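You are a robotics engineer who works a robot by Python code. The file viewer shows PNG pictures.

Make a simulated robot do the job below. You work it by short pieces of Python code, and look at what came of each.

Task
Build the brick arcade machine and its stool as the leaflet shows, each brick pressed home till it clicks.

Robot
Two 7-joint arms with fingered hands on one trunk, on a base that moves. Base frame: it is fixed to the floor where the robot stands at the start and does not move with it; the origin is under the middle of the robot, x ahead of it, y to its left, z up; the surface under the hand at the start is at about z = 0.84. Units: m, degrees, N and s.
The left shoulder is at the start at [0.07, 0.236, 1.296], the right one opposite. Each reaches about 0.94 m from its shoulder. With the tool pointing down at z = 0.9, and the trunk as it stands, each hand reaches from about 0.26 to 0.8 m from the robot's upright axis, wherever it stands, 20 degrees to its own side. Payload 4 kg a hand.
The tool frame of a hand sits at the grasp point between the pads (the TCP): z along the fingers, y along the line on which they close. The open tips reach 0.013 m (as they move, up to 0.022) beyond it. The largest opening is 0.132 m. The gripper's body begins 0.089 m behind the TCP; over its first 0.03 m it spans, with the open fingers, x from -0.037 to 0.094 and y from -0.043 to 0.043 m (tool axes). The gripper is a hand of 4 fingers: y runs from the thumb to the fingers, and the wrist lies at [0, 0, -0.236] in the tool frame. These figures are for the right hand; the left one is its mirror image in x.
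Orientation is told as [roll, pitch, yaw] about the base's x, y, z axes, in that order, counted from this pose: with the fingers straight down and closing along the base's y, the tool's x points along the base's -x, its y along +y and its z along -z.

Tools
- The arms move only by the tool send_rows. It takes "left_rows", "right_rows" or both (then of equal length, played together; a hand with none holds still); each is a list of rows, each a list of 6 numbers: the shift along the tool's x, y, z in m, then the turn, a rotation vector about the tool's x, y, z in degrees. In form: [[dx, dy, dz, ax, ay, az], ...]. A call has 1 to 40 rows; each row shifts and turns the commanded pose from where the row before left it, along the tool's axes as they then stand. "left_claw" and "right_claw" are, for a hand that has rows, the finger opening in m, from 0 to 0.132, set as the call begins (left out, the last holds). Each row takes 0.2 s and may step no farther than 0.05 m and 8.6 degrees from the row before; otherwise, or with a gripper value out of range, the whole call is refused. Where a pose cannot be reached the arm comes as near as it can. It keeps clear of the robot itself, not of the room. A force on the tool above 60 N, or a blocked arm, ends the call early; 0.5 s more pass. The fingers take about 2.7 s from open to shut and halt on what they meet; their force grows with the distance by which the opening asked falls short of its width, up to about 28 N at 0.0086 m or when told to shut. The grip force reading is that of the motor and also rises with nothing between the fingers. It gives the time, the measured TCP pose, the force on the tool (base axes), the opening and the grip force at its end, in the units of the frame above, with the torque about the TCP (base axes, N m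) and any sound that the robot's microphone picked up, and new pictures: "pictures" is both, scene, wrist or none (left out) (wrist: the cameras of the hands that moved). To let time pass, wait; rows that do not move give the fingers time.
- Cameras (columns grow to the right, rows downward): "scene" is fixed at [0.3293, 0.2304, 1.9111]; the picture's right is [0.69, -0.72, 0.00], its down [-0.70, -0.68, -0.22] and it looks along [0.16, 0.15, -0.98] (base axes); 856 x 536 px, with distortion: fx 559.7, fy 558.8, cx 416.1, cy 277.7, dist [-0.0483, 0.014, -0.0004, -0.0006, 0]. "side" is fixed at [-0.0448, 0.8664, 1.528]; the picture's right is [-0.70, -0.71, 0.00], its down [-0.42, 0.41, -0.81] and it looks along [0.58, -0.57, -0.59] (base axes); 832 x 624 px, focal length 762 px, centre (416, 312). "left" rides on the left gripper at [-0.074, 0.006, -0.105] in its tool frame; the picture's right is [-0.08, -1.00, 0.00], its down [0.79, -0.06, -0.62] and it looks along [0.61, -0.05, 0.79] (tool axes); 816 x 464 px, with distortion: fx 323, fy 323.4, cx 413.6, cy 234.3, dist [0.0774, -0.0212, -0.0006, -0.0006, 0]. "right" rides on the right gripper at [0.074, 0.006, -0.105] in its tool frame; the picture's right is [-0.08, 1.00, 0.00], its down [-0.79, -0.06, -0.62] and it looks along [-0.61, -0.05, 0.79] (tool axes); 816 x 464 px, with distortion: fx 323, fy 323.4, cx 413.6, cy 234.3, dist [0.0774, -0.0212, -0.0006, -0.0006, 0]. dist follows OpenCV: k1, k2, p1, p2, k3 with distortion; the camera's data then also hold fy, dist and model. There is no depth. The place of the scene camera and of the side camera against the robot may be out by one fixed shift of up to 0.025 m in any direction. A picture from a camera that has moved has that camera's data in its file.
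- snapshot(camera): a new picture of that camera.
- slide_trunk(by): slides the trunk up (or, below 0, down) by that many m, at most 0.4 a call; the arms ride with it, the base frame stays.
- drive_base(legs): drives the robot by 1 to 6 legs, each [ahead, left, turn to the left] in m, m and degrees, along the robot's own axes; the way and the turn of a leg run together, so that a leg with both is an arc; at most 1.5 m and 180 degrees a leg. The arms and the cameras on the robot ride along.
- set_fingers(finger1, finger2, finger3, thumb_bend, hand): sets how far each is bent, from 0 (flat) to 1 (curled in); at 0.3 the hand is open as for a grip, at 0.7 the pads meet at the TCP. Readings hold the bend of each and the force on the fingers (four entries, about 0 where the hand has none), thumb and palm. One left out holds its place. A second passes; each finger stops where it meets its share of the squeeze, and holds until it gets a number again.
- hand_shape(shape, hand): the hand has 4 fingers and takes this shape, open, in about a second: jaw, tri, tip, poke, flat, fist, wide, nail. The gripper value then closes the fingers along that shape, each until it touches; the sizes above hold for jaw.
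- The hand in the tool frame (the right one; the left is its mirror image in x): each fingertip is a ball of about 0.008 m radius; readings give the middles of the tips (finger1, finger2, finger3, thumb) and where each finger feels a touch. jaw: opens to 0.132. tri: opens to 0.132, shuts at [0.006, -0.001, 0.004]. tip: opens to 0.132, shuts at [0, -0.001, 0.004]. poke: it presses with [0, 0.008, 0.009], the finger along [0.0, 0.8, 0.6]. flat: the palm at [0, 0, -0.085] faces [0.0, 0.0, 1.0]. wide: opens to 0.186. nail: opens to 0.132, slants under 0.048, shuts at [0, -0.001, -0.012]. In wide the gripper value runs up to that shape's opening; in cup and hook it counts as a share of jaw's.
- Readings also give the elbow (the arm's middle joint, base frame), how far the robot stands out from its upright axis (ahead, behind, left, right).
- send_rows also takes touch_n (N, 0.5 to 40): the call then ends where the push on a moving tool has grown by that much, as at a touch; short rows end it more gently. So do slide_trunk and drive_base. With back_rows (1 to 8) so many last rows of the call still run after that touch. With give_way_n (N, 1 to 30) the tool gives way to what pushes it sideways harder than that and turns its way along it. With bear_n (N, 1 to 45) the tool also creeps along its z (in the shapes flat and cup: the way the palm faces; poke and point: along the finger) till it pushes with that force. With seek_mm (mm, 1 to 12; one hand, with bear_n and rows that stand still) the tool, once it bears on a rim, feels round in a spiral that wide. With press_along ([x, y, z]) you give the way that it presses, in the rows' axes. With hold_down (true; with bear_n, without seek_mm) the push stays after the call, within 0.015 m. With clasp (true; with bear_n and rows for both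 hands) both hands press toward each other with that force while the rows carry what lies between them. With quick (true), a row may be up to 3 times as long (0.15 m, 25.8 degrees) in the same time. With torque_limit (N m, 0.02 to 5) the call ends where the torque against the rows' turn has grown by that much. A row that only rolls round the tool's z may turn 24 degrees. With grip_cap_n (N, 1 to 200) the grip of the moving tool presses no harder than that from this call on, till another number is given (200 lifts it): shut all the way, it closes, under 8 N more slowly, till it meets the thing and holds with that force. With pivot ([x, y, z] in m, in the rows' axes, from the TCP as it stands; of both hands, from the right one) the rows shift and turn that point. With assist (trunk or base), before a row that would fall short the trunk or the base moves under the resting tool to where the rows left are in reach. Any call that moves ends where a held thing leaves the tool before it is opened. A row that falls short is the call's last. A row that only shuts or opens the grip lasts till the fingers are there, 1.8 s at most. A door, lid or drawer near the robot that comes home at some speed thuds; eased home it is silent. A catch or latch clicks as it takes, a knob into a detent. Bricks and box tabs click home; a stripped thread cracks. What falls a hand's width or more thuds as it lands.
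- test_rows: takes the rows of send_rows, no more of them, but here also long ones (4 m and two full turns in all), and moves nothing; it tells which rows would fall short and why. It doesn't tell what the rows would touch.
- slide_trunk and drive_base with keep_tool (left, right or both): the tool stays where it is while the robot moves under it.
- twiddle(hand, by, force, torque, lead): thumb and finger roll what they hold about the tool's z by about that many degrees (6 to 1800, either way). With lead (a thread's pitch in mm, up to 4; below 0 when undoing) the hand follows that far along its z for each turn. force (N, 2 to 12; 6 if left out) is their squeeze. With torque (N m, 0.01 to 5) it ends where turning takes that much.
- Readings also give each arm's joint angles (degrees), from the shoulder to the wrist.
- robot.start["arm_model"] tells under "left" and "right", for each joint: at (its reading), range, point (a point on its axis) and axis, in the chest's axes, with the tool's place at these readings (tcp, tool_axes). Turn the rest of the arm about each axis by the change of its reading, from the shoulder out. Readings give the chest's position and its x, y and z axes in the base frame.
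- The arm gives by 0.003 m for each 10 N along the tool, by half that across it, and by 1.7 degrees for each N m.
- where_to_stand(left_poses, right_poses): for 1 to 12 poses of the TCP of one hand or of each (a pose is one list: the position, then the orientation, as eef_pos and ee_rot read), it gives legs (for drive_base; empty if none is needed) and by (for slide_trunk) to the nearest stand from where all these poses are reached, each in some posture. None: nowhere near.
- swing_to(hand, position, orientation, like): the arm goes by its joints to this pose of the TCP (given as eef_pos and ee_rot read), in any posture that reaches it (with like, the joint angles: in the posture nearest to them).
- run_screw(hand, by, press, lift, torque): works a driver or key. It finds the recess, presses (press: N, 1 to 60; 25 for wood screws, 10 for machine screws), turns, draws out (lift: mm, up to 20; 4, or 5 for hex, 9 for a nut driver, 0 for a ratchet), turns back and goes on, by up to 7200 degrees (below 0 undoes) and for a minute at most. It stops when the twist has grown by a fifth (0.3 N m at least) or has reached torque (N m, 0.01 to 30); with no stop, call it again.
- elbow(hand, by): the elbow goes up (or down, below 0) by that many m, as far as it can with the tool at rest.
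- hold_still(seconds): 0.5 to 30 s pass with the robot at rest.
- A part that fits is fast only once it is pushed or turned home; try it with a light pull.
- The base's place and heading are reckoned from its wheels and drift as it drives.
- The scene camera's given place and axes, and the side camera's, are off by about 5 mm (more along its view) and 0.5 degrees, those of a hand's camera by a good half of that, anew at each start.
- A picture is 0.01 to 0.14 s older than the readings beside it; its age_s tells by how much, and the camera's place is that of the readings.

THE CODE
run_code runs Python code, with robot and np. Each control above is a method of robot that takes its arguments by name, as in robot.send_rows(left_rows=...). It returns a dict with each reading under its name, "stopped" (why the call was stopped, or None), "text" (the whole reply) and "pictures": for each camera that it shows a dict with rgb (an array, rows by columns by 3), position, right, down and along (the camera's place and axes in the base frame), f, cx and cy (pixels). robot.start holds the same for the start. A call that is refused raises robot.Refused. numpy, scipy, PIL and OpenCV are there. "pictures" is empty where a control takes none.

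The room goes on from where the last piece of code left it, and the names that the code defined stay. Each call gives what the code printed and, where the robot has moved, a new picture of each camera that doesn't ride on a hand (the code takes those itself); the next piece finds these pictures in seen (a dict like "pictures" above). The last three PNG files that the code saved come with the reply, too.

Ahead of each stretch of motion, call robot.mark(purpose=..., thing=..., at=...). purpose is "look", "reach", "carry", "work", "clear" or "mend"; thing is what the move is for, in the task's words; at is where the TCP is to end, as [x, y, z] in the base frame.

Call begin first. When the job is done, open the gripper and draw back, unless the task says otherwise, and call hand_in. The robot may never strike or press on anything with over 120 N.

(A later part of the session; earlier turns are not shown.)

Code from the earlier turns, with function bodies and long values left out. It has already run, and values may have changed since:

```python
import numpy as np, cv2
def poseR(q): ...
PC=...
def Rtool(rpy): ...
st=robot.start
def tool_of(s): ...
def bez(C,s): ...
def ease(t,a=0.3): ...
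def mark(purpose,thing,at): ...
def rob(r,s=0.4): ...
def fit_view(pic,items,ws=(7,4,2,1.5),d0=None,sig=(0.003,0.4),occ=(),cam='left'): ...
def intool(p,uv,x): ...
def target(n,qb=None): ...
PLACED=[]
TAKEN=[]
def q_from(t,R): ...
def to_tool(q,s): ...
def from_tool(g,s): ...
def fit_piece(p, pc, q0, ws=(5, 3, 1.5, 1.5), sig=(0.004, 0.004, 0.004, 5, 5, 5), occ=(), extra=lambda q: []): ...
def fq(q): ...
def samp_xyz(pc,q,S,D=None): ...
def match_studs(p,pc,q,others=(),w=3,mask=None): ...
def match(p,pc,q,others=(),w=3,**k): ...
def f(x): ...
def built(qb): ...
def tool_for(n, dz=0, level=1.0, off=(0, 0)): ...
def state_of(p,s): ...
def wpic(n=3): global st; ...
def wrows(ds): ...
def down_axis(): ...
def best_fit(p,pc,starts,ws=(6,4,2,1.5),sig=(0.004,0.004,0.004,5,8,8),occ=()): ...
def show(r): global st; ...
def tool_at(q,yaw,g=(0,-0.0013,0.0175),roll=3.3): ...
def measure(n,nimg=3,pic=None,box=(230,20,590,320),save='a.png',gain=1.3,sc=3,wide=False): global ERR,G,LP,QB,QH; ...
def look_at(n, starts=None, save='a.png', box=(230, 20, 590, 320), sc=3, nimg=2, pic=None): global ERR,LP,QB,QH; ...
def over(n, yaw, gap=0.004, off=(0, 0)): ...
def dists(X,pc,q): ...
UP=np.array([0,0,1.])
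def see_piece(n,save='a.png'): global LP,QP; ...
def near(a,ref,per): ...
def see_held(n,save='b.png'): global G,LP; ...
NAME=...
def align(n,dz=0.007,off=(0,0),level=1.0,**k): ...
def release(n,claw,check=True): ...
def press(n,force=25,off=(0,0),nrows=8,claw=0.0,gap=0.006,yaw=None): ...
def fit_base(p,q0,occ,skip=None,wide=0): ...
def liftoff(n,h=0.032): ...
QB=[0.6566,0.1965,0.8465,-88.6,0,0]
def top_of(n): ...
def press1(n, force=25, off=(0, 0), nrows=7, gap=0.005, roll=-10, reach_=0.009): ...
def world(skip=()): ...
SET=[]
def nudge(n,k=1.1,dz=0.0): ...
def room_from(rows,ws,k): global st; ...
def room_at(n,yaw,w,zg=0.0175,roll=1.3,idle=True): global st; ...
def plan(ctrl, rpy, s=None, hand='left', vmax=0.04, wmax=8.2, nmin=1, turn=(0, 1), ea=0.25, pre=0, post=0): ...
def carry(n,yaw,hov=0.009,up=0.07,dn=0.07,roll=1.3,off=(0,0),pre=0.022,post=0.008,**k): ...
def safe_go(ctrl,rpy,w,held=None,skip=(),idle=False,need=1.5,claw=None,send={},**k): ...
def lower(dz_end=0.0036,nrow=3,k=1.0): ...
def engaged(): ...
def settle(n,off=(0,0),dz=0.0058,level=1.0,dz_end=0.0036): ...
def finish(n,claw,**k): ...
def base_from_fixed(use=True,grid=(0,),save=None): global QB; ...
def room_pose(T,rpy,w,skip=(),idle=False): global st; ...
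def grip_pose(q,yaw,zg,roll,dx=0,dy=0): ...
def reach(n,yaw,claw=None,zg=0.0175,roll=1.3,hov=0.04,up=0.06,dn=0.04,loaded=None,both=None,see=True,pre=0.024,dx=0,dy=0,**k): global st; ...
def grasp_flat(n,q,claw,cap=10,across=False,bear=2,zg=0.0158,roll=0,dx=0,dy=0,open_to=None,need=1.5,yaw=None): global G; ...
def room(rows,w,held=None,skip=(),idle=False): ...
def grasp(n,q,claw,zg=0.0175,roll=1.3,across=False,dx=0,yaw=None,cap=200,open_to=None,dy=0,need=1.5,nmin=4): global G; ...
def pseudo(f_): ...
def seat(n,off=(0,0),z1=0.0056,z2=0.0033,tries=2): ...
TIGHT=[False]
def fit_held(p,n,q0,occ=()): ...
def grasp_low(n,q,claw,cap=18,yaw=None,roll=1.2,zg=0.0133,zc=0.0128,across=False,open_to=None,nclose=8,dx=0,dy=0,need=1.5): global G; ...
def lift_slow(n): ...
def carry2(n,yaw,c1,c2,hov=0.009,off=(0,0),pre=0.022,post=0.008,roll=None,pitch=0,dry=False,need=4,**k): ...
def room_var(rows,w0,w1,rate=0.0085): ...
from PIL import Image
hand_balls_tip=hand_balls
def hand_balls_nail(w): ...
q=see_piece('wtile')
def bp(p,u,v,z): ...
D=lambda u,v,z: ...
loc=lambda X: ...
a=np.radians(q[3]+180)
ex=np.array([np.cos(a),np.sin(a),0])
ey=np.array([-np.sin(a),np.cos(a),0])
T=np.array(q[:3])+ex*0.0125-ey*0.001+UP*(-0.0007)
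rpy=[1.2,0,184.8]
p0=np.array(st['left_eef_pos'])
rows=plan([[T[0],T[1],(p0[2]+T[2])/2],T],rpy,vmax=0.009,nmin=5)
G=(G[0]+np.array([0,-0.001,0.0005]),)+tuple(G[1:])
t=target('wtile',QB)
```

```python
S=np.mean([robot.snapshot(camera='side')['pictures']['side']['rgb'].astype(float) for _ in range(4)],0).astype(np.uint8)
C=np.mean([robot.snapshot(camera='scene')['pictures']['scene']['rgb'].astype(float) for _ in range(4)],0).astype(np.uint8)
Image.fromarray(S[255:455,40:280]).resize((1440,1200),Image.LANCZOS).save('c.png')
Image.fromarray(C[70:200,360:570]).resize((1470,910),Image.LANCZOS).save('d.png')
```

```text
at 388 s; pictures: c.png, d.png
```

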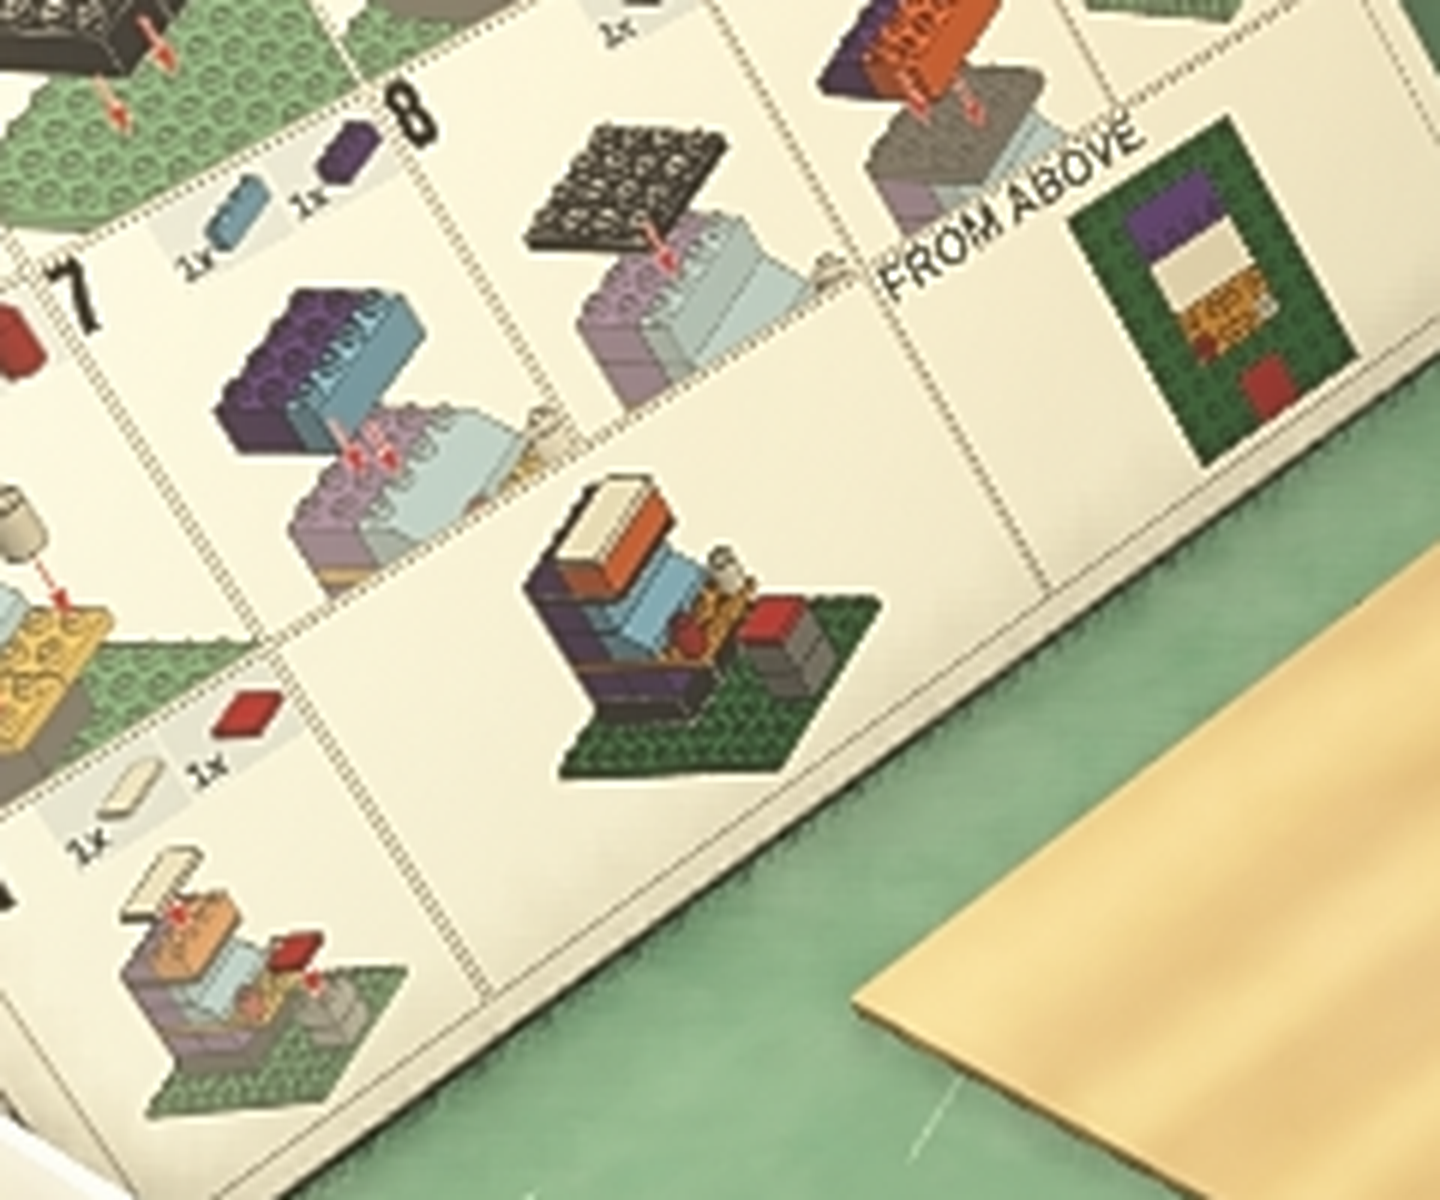

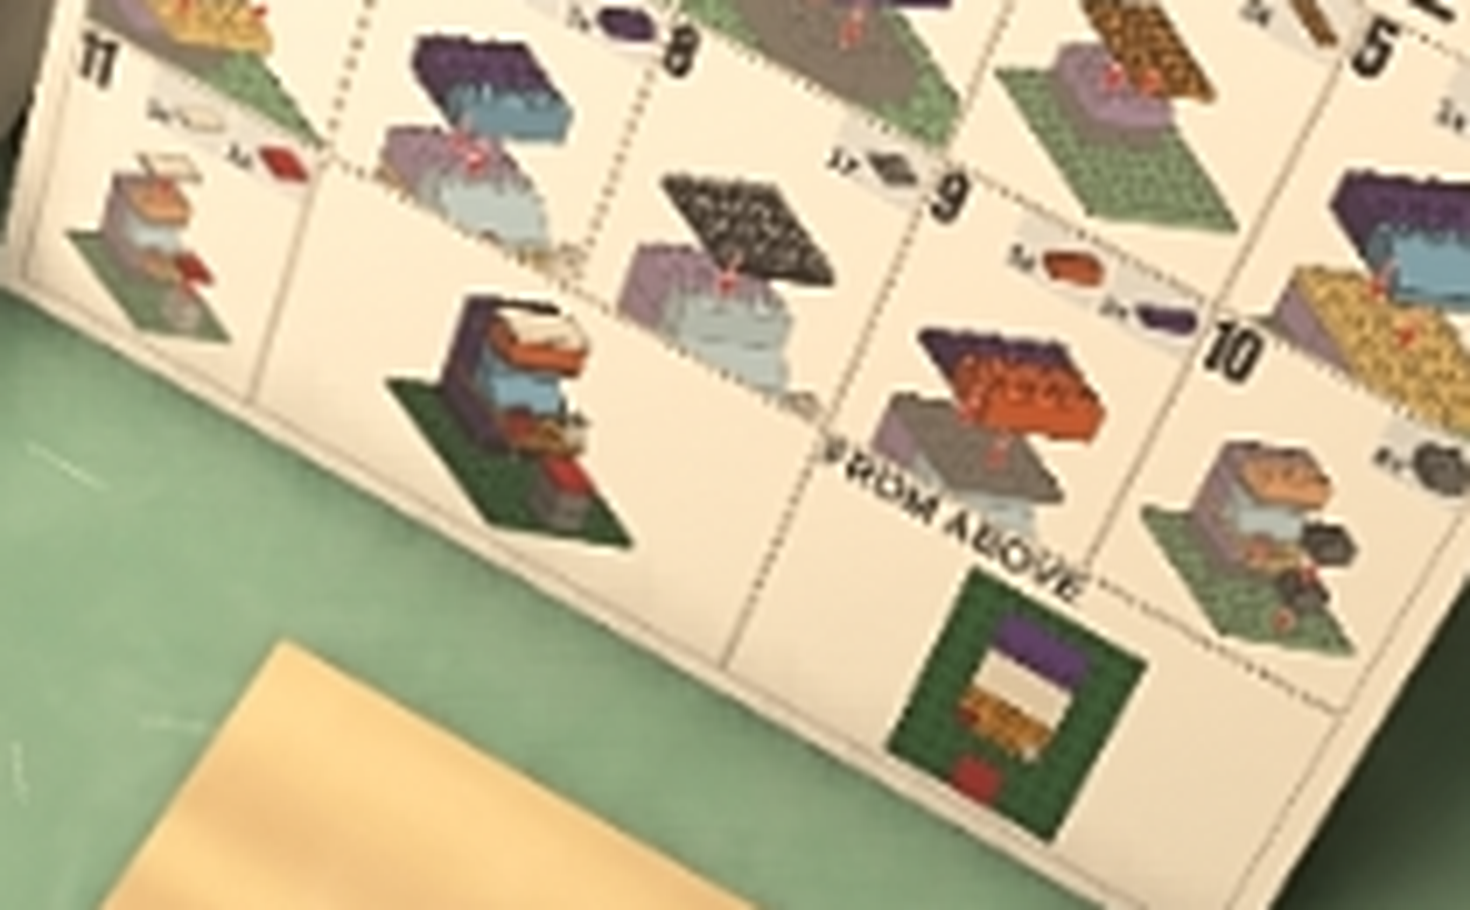

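```python
carry2('wtile',178.6,(0.0,0,0.13),(0.015,-0.025,0.04),pre=0,post=0.006,roll=1.3,vmax=0.028,dry=True)
carry2('wtile',178.6,(0.0,0,0.13),(0.015,-0.025,0.04),pre=0,post=0.006,roll=1.3,vmax=0.028,need=4)
```

```text
12 [(4.8, 'orange', 'row12.0', 'ball38'), (4.9, 'pslope', 'row12.0', 'ball40'), (10.9, 'base', 'row0.2', 'ball7')] every row is in reach
room [(4.8, 'orange', 'row12.0', 'ball38'), (4.9, 'pslope', 'row12.0', 'ball40')]
t 391.0 stopped: None | 
   pos [0.6327, 0.1721, 0.9704] [1.6, 0.3, 179.3] F [-1.7, 0.0, -0.1]  T [-0.03, -0.02, 0.01] w 0.024 gf 7.6 ff [0.0, 5.9, 0.0, 0.0, 5.8] idle [-23.2, 86.1, 0.3] fin [0.5, 19.3, -10.4] th [0.1, -24.6, -12.9] touch [None, [-0.2, 14.1, -3.8], None, [-0.2, -17.6, -4.3]] j [118, 19, -123, 74, -73, 32, 51]
   rows 12 err mm [-0.2 -0.  -1.4]
base (0.6184 0.1918 0.8459 | -91.11 0.03 -0.08) n1197 med0.15 inl0.94 | held n152 med0.07 inl0.99 sd [0.1, 0.06, 0.17, 0.12, 0.54, 0.2]
>> held-target mm [ 1.35 -1.01  8.18] yaw 0.34 tilt [-0.49 -0.28] | in tool mm [-13.   -2.4   0.2]
at 391 s; pictures: scene, side, a.png
```

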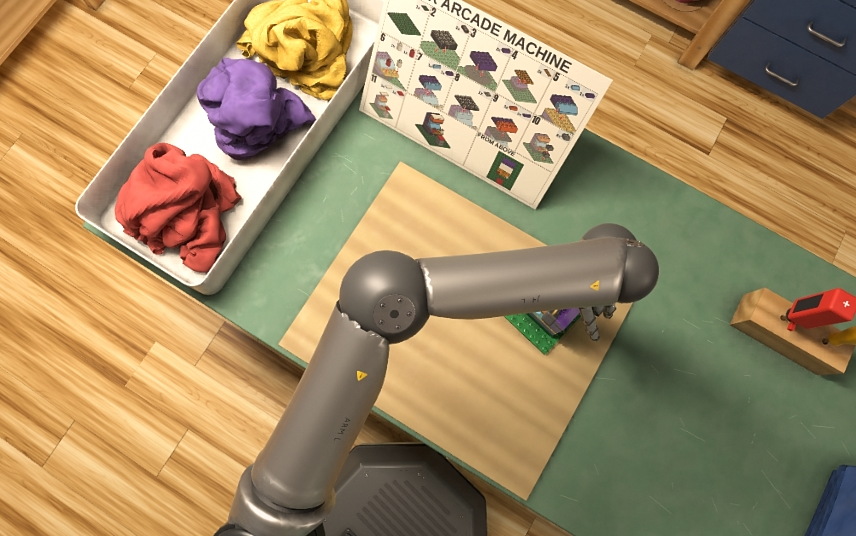

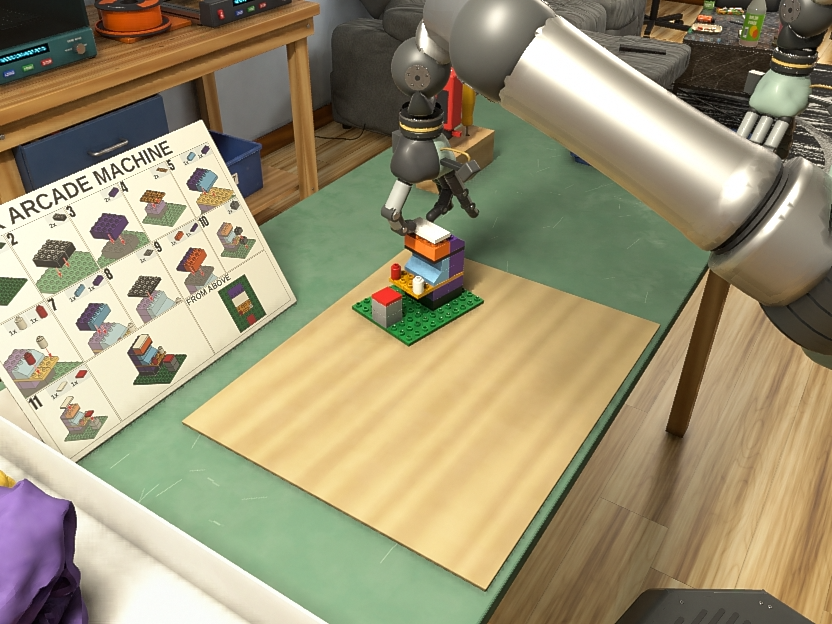

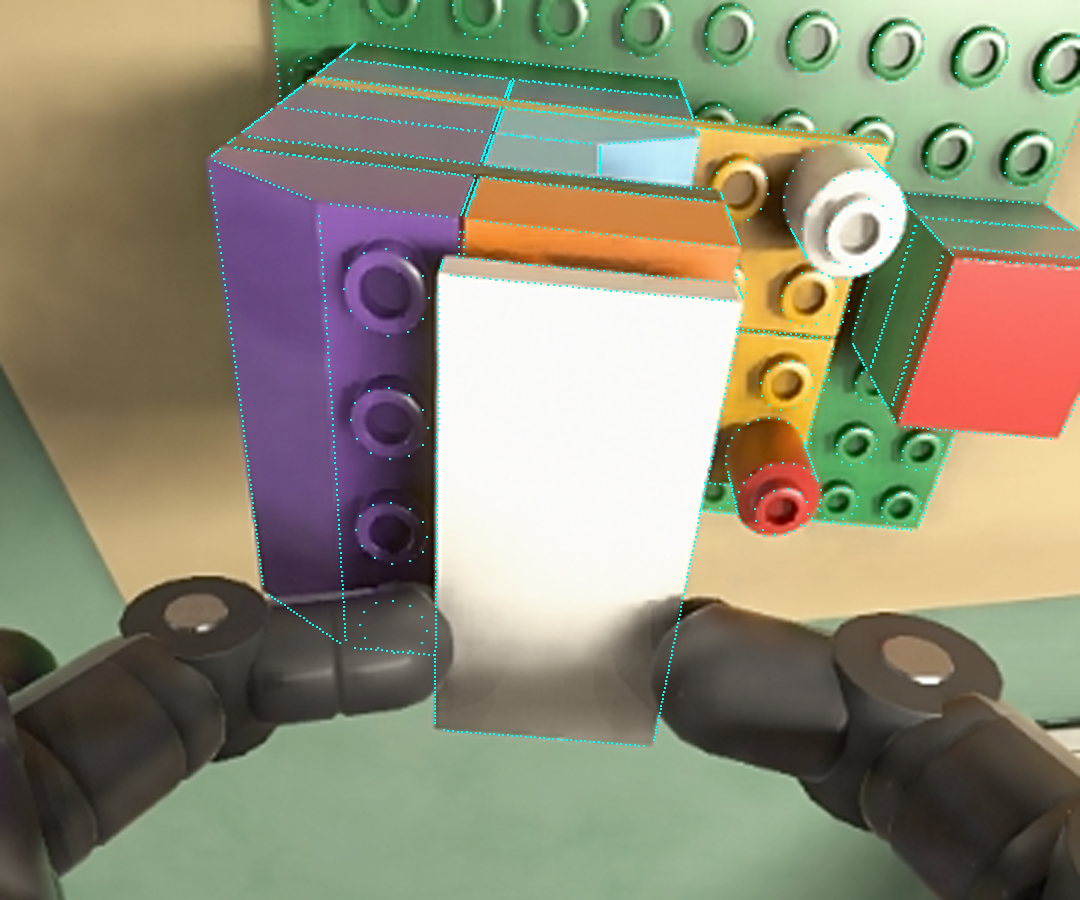

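```python
seat('wtile')
```

```text
t 391.8 stopped: None | 
   pos [0.632, 0.1719, 0.9664] [1.7, 0.3, 179.2] F [-0.3, -0.1, 0.1]  T [0.01, 0.02, -0.02] w 0.024 gf 7.2 ff [0.0, 6.0, 0.0, 0.1, 5.7] idle [-23.2, 86.1, 0.3] fin [0.5, 19.3, -10.4] th [0.1, -24.6, -12.9] touch [None, [0.1, 13.4, -3.9], None, [-0.1, -17.9, -3.8]] j [118, 20, -123, 75, -73, 32, 52]
base (0.6179 0.1910 0.8472 | -90.95 0.13 -0.03) n1219 med0.16 inl0.93 | held n152 med0.07 inl0.98 sd [0.1, 0.06, 0.17, 0.13, 0.54, 0.2]
>> held-target mm [ 0.39 -0.34  5.49] yaw 0.31 tilt [-0.52 -0.26] | in tool mm [-13.1  -2.4   0.2]
t 392.7 stopped: None | 
   pos [0.632, 0.1722, 0.9665] [1.7, 0.3, 179.2] F [-0.1, -0.2, -0.6]  T [0.05, 0.03, 0.02] w 0.024 gf 7.6 ff [0.0, 5.8, 0.0, 0.0, 5.7] idle [-23.2, 86.1, 0.3] fin [0.5, 19.3, -10.4] th [0.1, -24.6, -12.9] touch [None, [0.3, 13.8, -4.1], None, [0.4, -18.6, -4.2]] j [118, 20, -123, 75, -73, 32, 52]
base (0.6191 0.1912 0.8471 | -91.06 0.07 -0.08) n1237 med0.16 inl0.93 | held n152 med0.07 inl0.99 sd [0.1, 0.06, 0.17, 0.12, 0.54, 0.2]
>> held-target mm [ 0.02 -0.05  4.21] yaw 0.32 tilt [-0.54 -0.29] | in tool mm [-13.   -2.4   0.2]
t 393.2 stopped: None | 
   pos [0.6319, 0.1724, 0.9661] [1.7, 0.3, 179.1] F [-0.3, -0.2, 1.3]  T [0.02, -0.01, -0.05] w 0.0233 gf 7.6 ff [0.0, 6.8, 0.1, 0.1, 5.5] idle [-23.2, 86.1, 0.3] fin [0.5, 19.3, -10.4] th [0.1, -24.6, -12.9] touch [None, [0.3, 14.2, -3.9], None, [-0.7, -17.6, -3.5]] j [118, 20, -123, 75, -73, 31, 52]
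base (0.6191 0.1913 0.8471 | -91.02 0.06 -0.05) n1236 med0.16 inl0.92 | held n152 med0.08 inl0.99 sd [0.1, 0.06, 0.17, 0.12, 0.53, 0.2]
>> held-target mm [-0.19 -0.07  3.8 ] yaw 0.03 tilt [-0.44  0.02] | in tool mm [-13.   -2.4   0.1]
engaged True
at 393 s; pictures: scene, side, a.png
```

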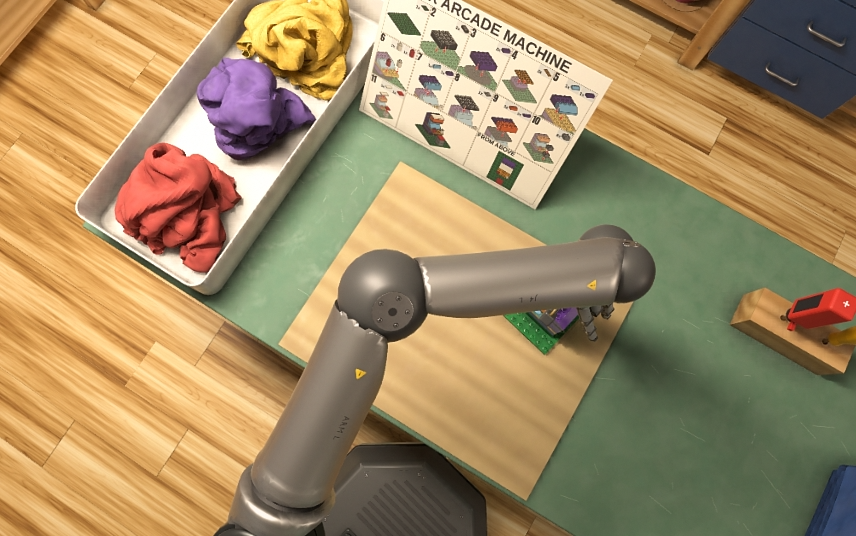

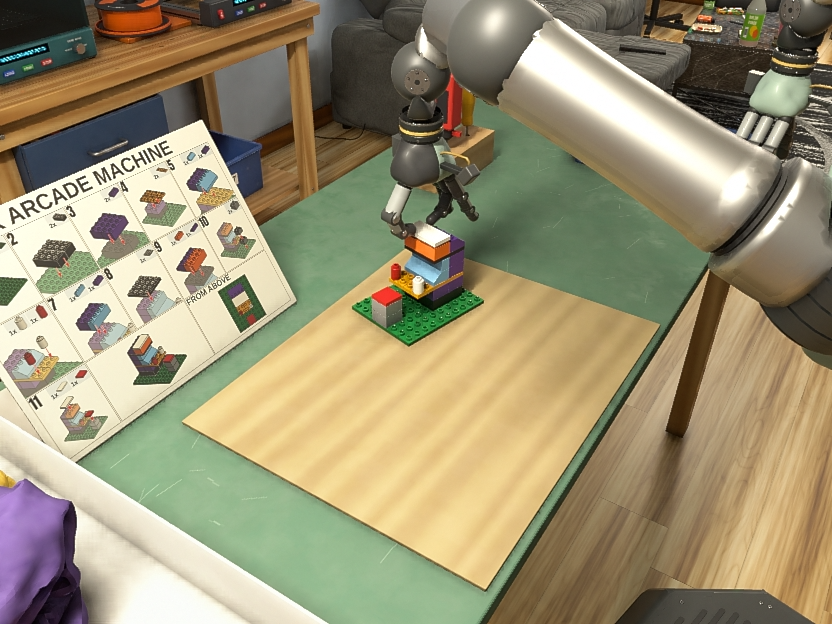

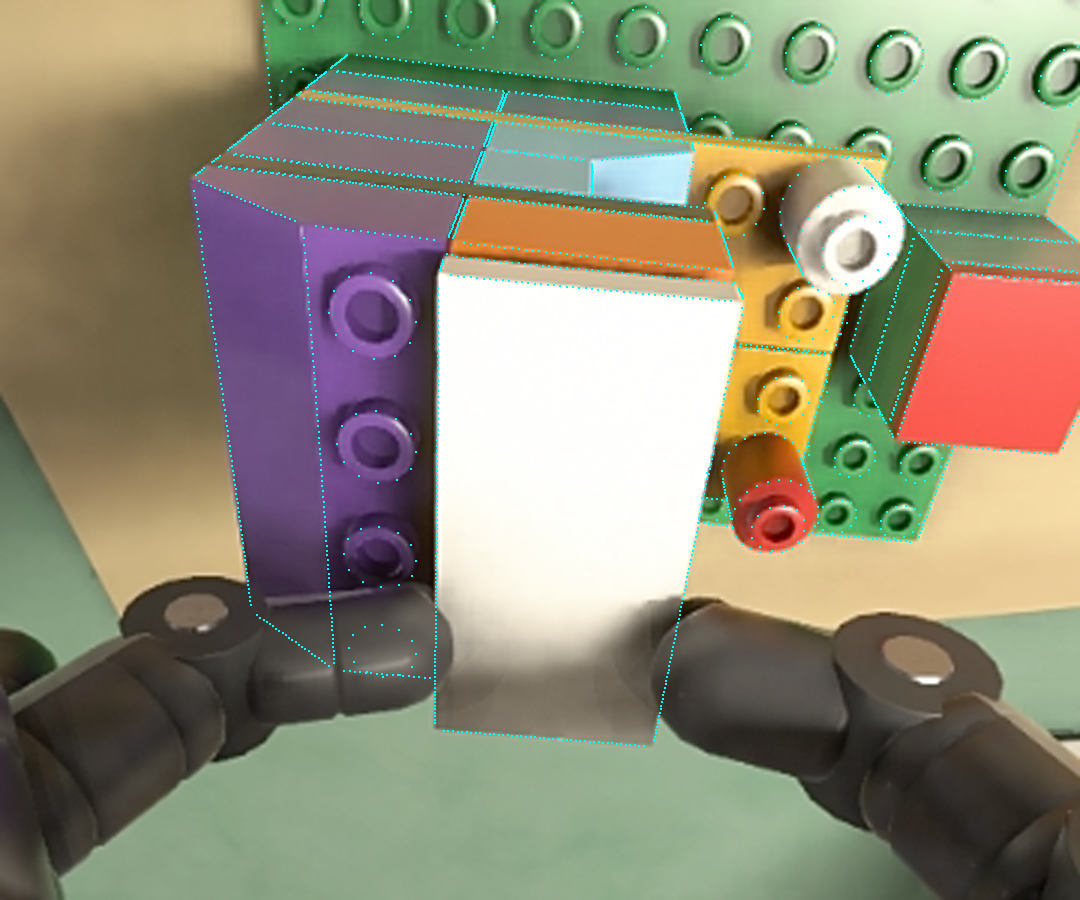

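```python
show(robot.send_rows(left_rows=[[0]*6],left_claw=0.042,grip_cap_n=200))
look_at('wtile',save='b.png'); SET.append('wtile'); print(engaged(), top_of('wtile'))
```

```text
t 395.0 stopped: None | 
   pos [0.6328, 0.1727, 0.965] [1.7, 0.3, 179.2] F [0.3, -0.2, 0.1] [-0.01, -0.56, 0.47] T [-0.02, -0.02, 0.01] w 0.041 gf 0.0 ff [0.0, 0.1, 0.1, 0.0, 0.1] idle [-22.7, 101.3, -10.2] fin [-0.3, 28.9, -11.4] th [0.1, -30.8, -12.9] touch  j [117, 20, -123, 75, -73, 31, 52]
base (0.6192 0.1913 0.8473 | -90.92 0.02 -0.15) n1236 med0.15 inl0.94 | piece n180 med0.07 inl1.00 sd [0.1, 0.05, 0.16, 0.09, 0.57, 0.2]
>> piece-target mm [-0.19 -0.08  3.73] ang [-0.09 -0.01  0.19] in tool [-13.5  -2.1  -0.9]
True 0.006236188931700198
at 395 s; pictures: scene, side, b.png
```

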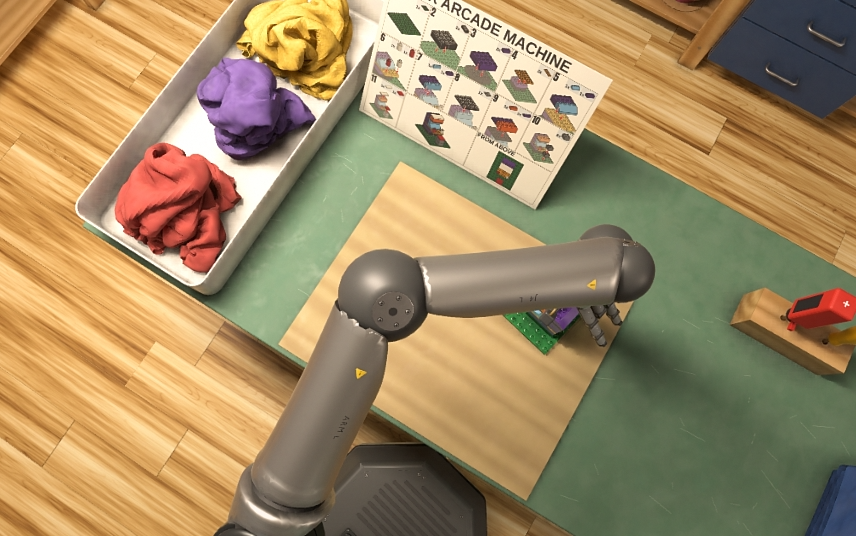

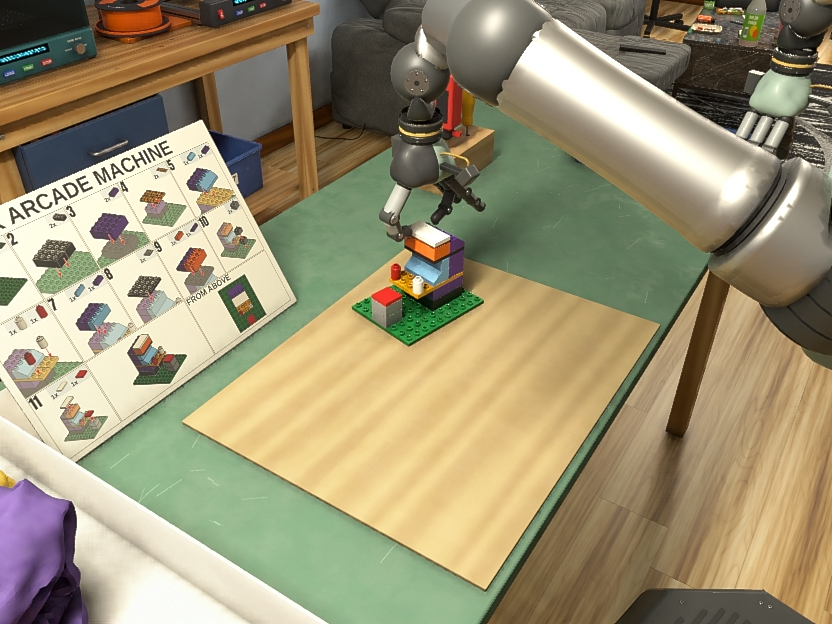

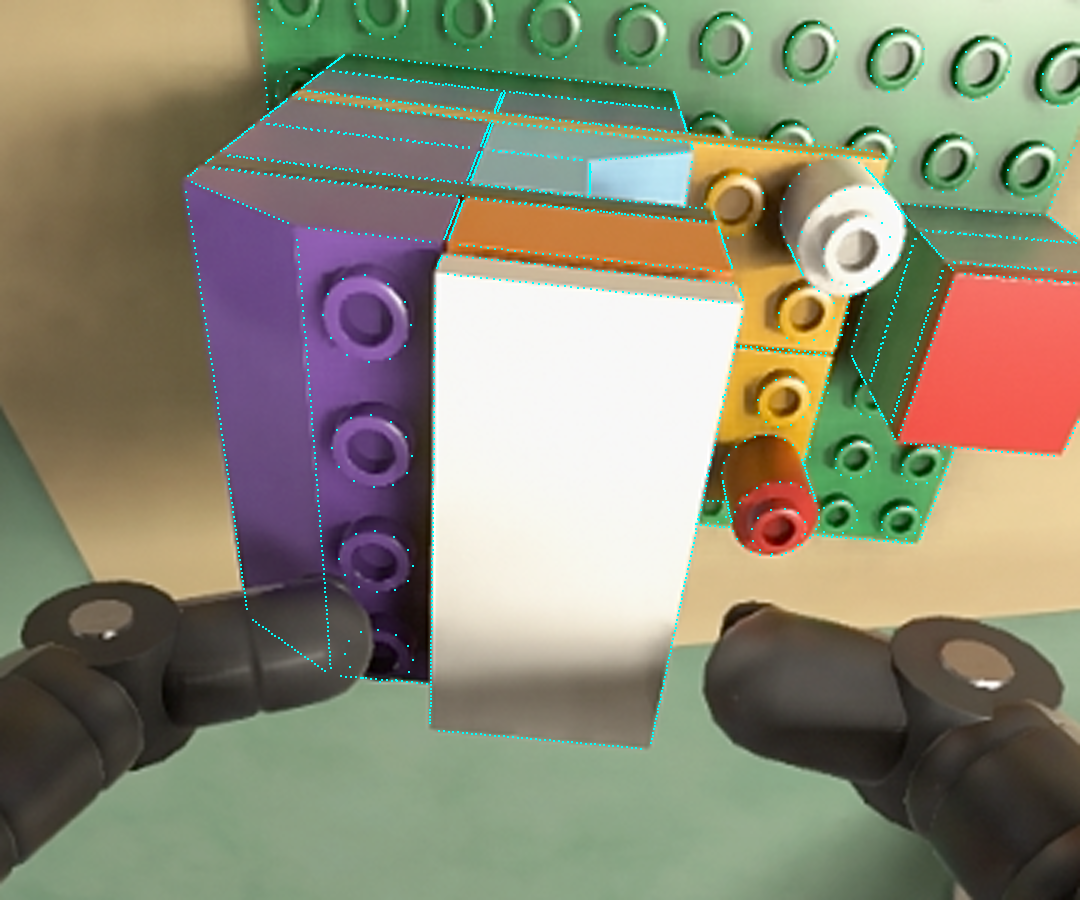

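```python
hand_balls=hand_balls_tip
n='wtile'; t=target(n,QB); yw=st['left_ee_rot'][2]; yw+=360*(yw<-60); rpy=[-2,0,yw]; R=Rtool(rpy)
X=np.array(t[:3])+poseR(t)@np.array([0,-0.0015,top_of(n)+ERR[2]+0.007+0.009])
T=X-R@np.array([0,0.047,0.005]); p0=np.array(st['left_eef_pos'])
mark('work',NAME[n],T-UP*0.011)
rows=plan([p0+UP*0.035,T+np.array([0.004,-0.012,0.012]),T],rpy,pre=0.012,vmax=0.018,nmin=6,turn=(0.3,1))
c=room_from(rows,(0.06,0.078),2); print(len(rows),T,[(float(a[0]),)+a[1:] for a in c][:3]); print(np.round(np.array(rows)[:,:3]*1e3,1))
print(robot.test_rows(left_rows=rows)['text'].split('\n')[0])
assert c[0][0]>3
r=show(robot.send_rows(left_rows=rows,left_claw=0.078))
look_at(n,save='b.png')
T0,R0_=tool_of(st); f=T0+R0_@np.array(st['left_fingertips'][1]); t=target(n,QB); print('tip - tile centre mm',np.round((f-np.array(t[:3]))*1e3,1))
```

```text
6 [0.6192 0.2205 0.9951] [(7.7, 'wtile', 'row4.0', 'ball0'), (9.8, 'pslope', 'row0.2', 'ball0'), (13.3, 'orange', 'row4.0', 'ball0')]
[[  0.    0.2  -5.5]
 [ -0.4  -1.4 -15. ]
 [ -3.  -11.2 -11.5]
 [ -4.2 -15.5  -4. ]
 [ -4.2 -14.2   2.9]
 [ -1.4  -4.3   3.2]]
every row is in reach
t 396.7 stopped: None | 
   pos [0.6205, 0.2194, 0.9935] [-2.3, -0.3, 179.3] F [-0.4, 0.0, -0.4]  T [0.01, -0.01, 0.01] w 0.0785 gf 0.1 ff [0.0, 0.1, 0.0, 0.0, 0.0] idle [-22.9, 99.1, -9.9] fin [-0.2, 47.2, 4.9] th [0.4, -48.0, 2.6] touch  j [124, 22, -128, 78, -75, 34, 49]
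base (0.6197 0.1926 0.8479 | -91.07 0.13 -0.11) n1222 med0.16 inl0.89 | piece n124 med0.07 inl0.98 sd [0.22, 0.14, 0.4, 0.26, 1.09, 0.39]
>> piece-target mm [-0.15 -0.03  3.71] ang [-0.12 -0.21 -0.01] in tool [ 0.5 45.  27.4]
tip - tile centre mm [-0.8 -3.2 26.1]
at 397 s; pictures: scene, side, b.png
```

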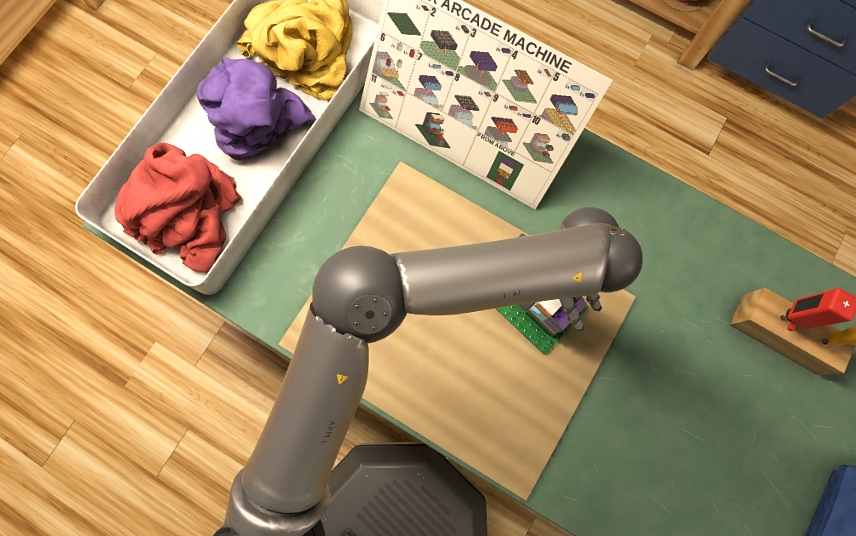

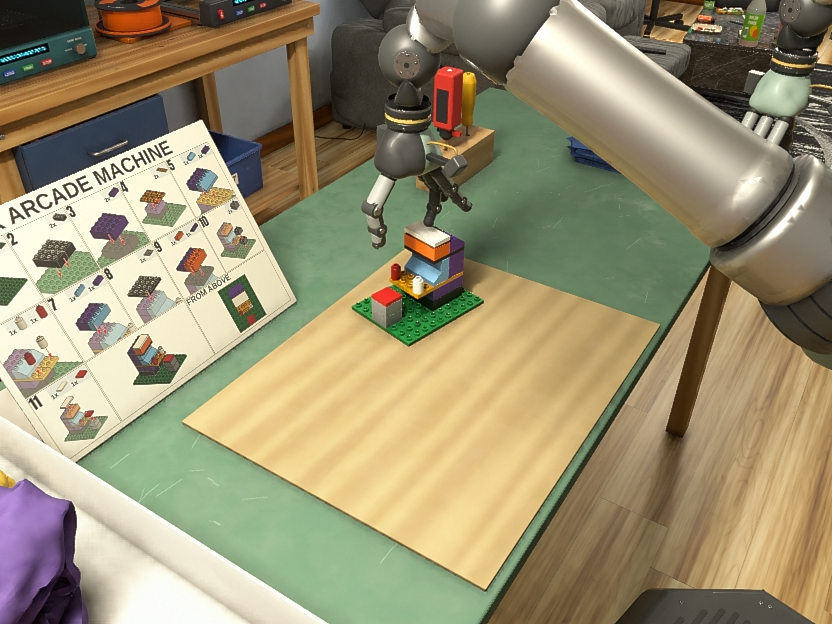

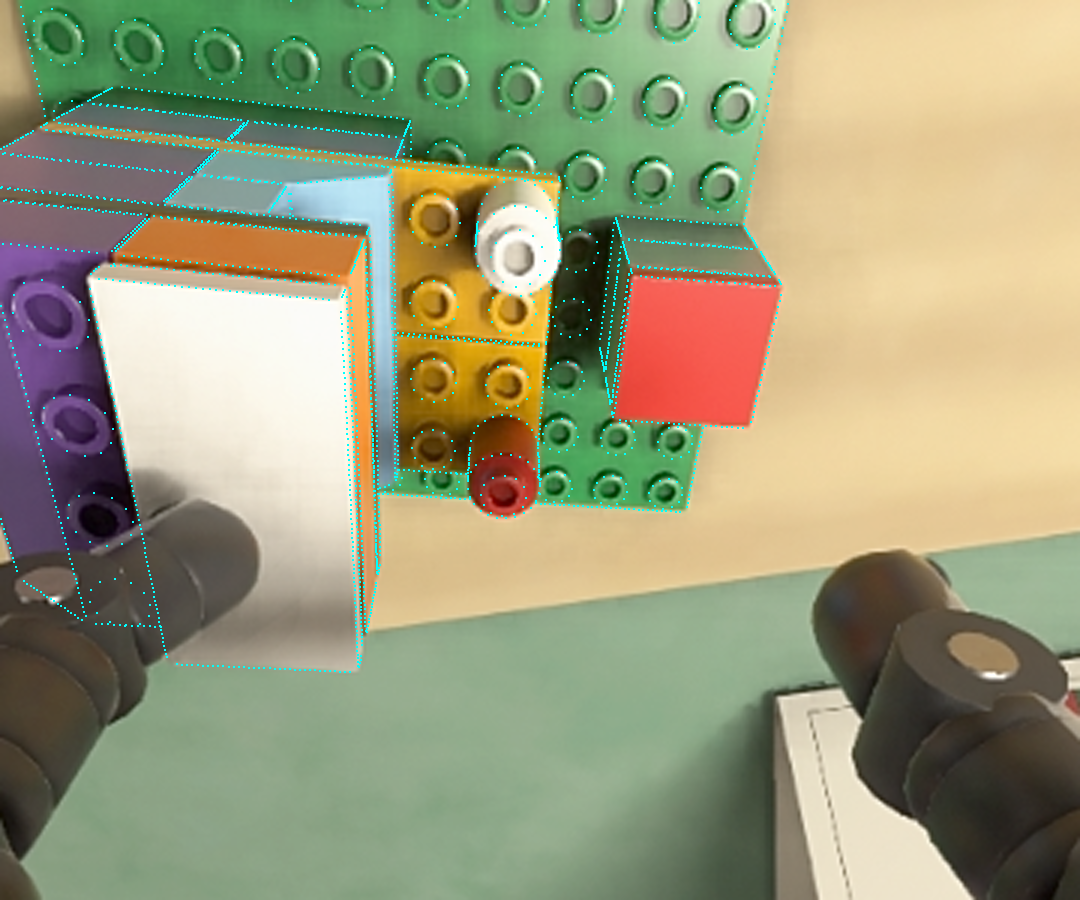

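```python
rows=wrows([[0.0005,0.0015,0]])+[[0]*6]*7
r=show(robot.send_rows(left_rows=rows,bear_n=30,press_along=down_axis()))
look_at('wtile')
```

```text
t 398.8 stopped: None | heard: click
   pos [0.62, 0.218, 0.9806] [0.4, 0.4, 178.9] F [-1.1, 3.5, 30.1] [-1.45, 1.33, 20.07] T [-1.35, 0.09, -0.1] w 0.0744 gf 0.0 ff [0.1, 30.4, 0.0, 0.1, 0.0] idle [-22.9, 99.1, -9.9] fin [-0.4, 44.2, 5.6] th [0.4, -48.0, 2.6] touch [None, [-2.2, 46.2, 13.8], None, None] j [121, 24, -127, 78, -73, 32, 49]
base (0.6196 0.1923 0.8476 | -91.03 -0.02 -0.05) n1463 med0.14 inl0.92 | piece n128 med0.07 inl0.98 sd [0.22, 0.15, 0.35, 0.25, 0.85, 0.33]
>> piece-target mm [-0.21  0.01  0.11] ang [-0.09 -0.12  0.04] in tool [ 0.1 43.  19.1]
at 399 s; pictures: scene, side, a.png
```

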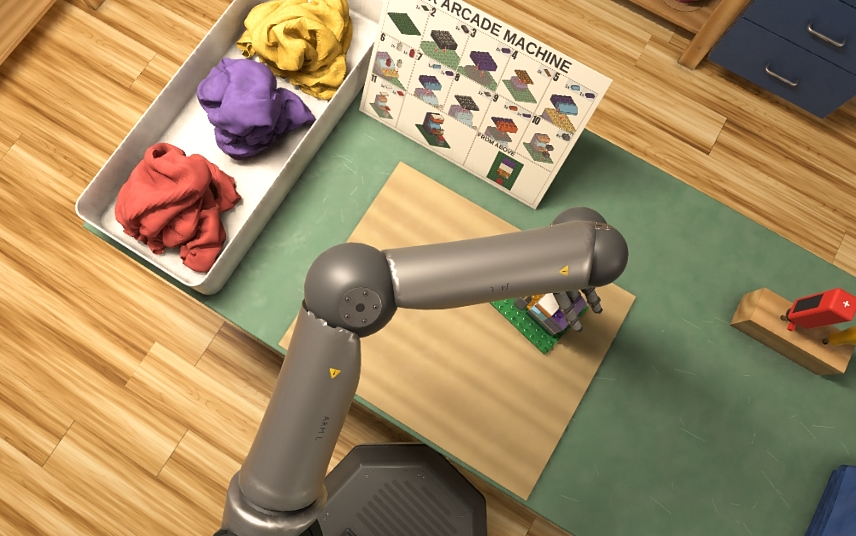

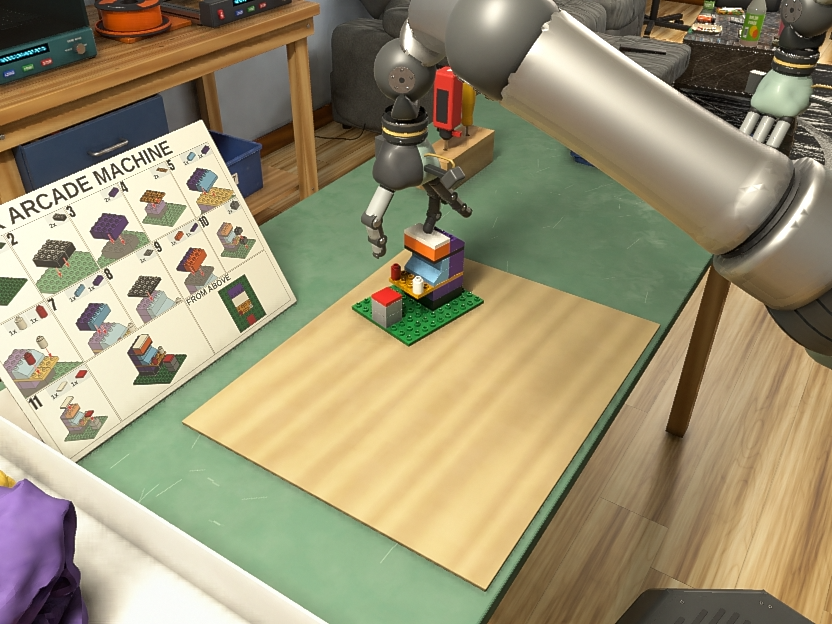

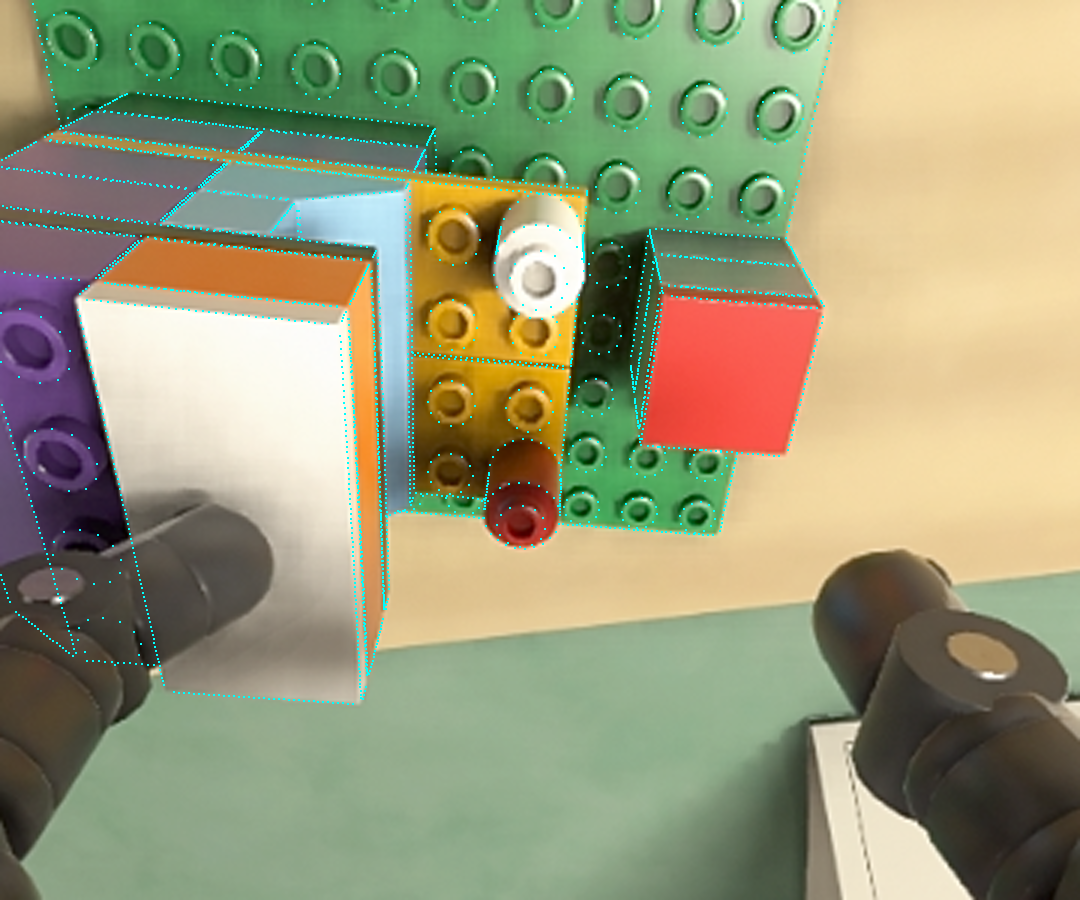

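```python
PLACED.append('wtile')
END=np.array([0.46,0.23,1.07])
mark('clear',NAME['wtile'],END)
r=show(robot.send_rows(left_rows=wrows([[0,0,0.008],[0,0,0.014],[0,0,0.018]])))
p0=np.array(st['left_eef_pos'])
rows=plan([p0+UP*0.04,END+np.array([0.06,0,0]),END],[0,0,175],vmax=0.035,nmin=7)
c=room_from(rows,(0.078,0.132),1); print(len(rows),[(float(a[0]),)+a[1:] for a in c][:2])
tt=robot.test_rows(left_rows=rows)['text'].split('\n')[0]; print(tt)
assert c[0][0]>8 and 'fall short' not in tt
r=show(robot.send_rows(left_rows=rows,left_claw=0.132))
```

```text
t 399.9 stopped: None | 
   pos [0.619, 0.2171, 1.0063] [-2.0, -0.1, 178.9] F [0.5, 0.5, -0.6]  T [-0.01, -0.01, -0.01] w 0.0821 gf 0.0 ff [0.0, 0.0, 0.0, 0.1, 0.0] idle [-22.8, 100.8, -10.4] fin [0.1, 48.6, 6.0] th [0.4, -48.0, 2.6] touch  j [124, 22, -127, 77, -77, 34, 48]
7 [(37.1, 'wtile', 'row0.2', 'ball0'), (39.2, 'orange', 'row0.2', 'ball0')]
every row is in reach
t 401.9 stopped: None | 
   pos [0.4618, 0.2313, 1.069] [-0.1, 0.1, 175.3] F [0.1, -0.4, 0.7]  T [-0.02, 0.04, -0.04] w 0.131 gf 0.0 ff [0.0, 0.0, 0.0, 0.1, 0.0] idle [-22.8, 100.8, -10.4] fin [0.3, 74.5, 5.4] th [0.3, -75.0, 3.7] touch  j [145, 40, -125, 115, -76, 37, 62]
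at 402 s; pictures: scene, side
```

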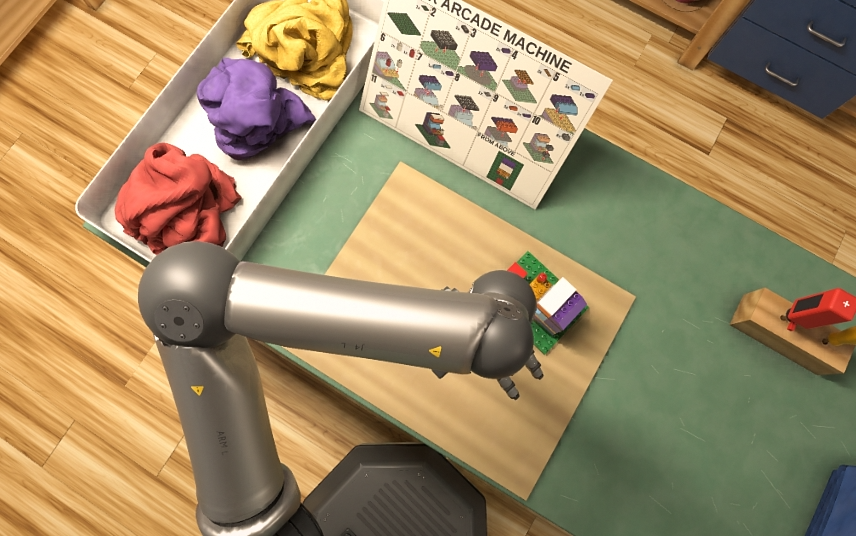

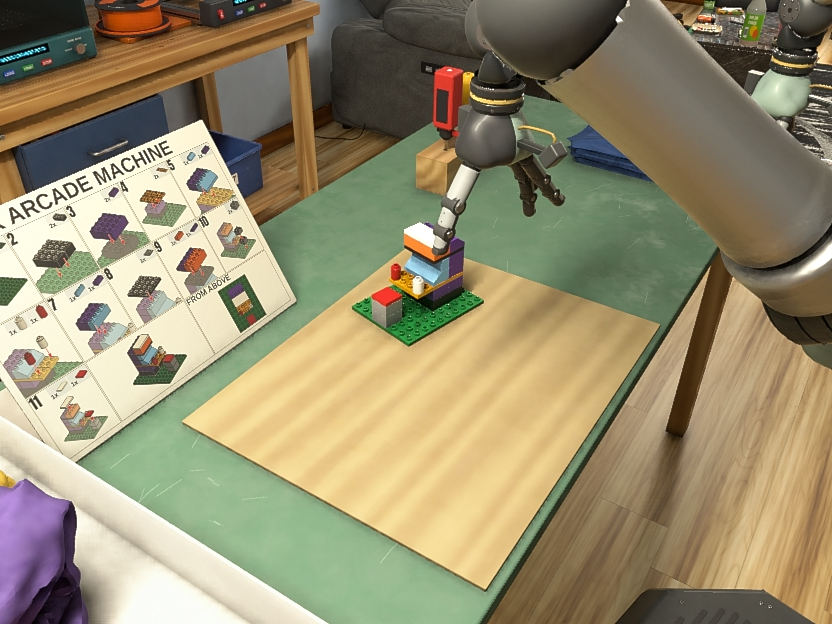

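```python
print(PLACED,len(PLACED),[k for k in PC if k not in PLACED])
W=np.mean([robot.snapshot(camera='left')['pictures']['left']['rgb'].astype(float) for _ in range(4)],0).astype(np.uint8)
S=np.mean([robot.snapshot(camera='side')['pictures']['side']['rgb'].astype(float) for _ in range(4)],0).astype(np.uint8)
Image.fromarray(W[100:300,280:520]).resize((1440,1200),Image.LANCZOS).save('c.png')
Image.fromarray(S[210:355,340:500]).resize((1280,1160),Image.LANCZOS).save('d.png')
s0=robot.start['pictures']
Image.fromarray(np.vstack([s0['scene']['rgb'],robot.snapshot(camera='scene')['pictures']['scene']['rgb']])).save('e.png')
```

```text
['blackB', 'blackA', 'purB', 'purA', 'yelA', 'yelB', 'purC', 'bslope', 'red', 'white', 'purD', 'blue', 'bplate', 'orange', 'pslope', 'greyB', 'greyA', 'rtile', 'wtile'] 19 ['base']
at 402 s; pictures: c.png, d.png, e.png
```

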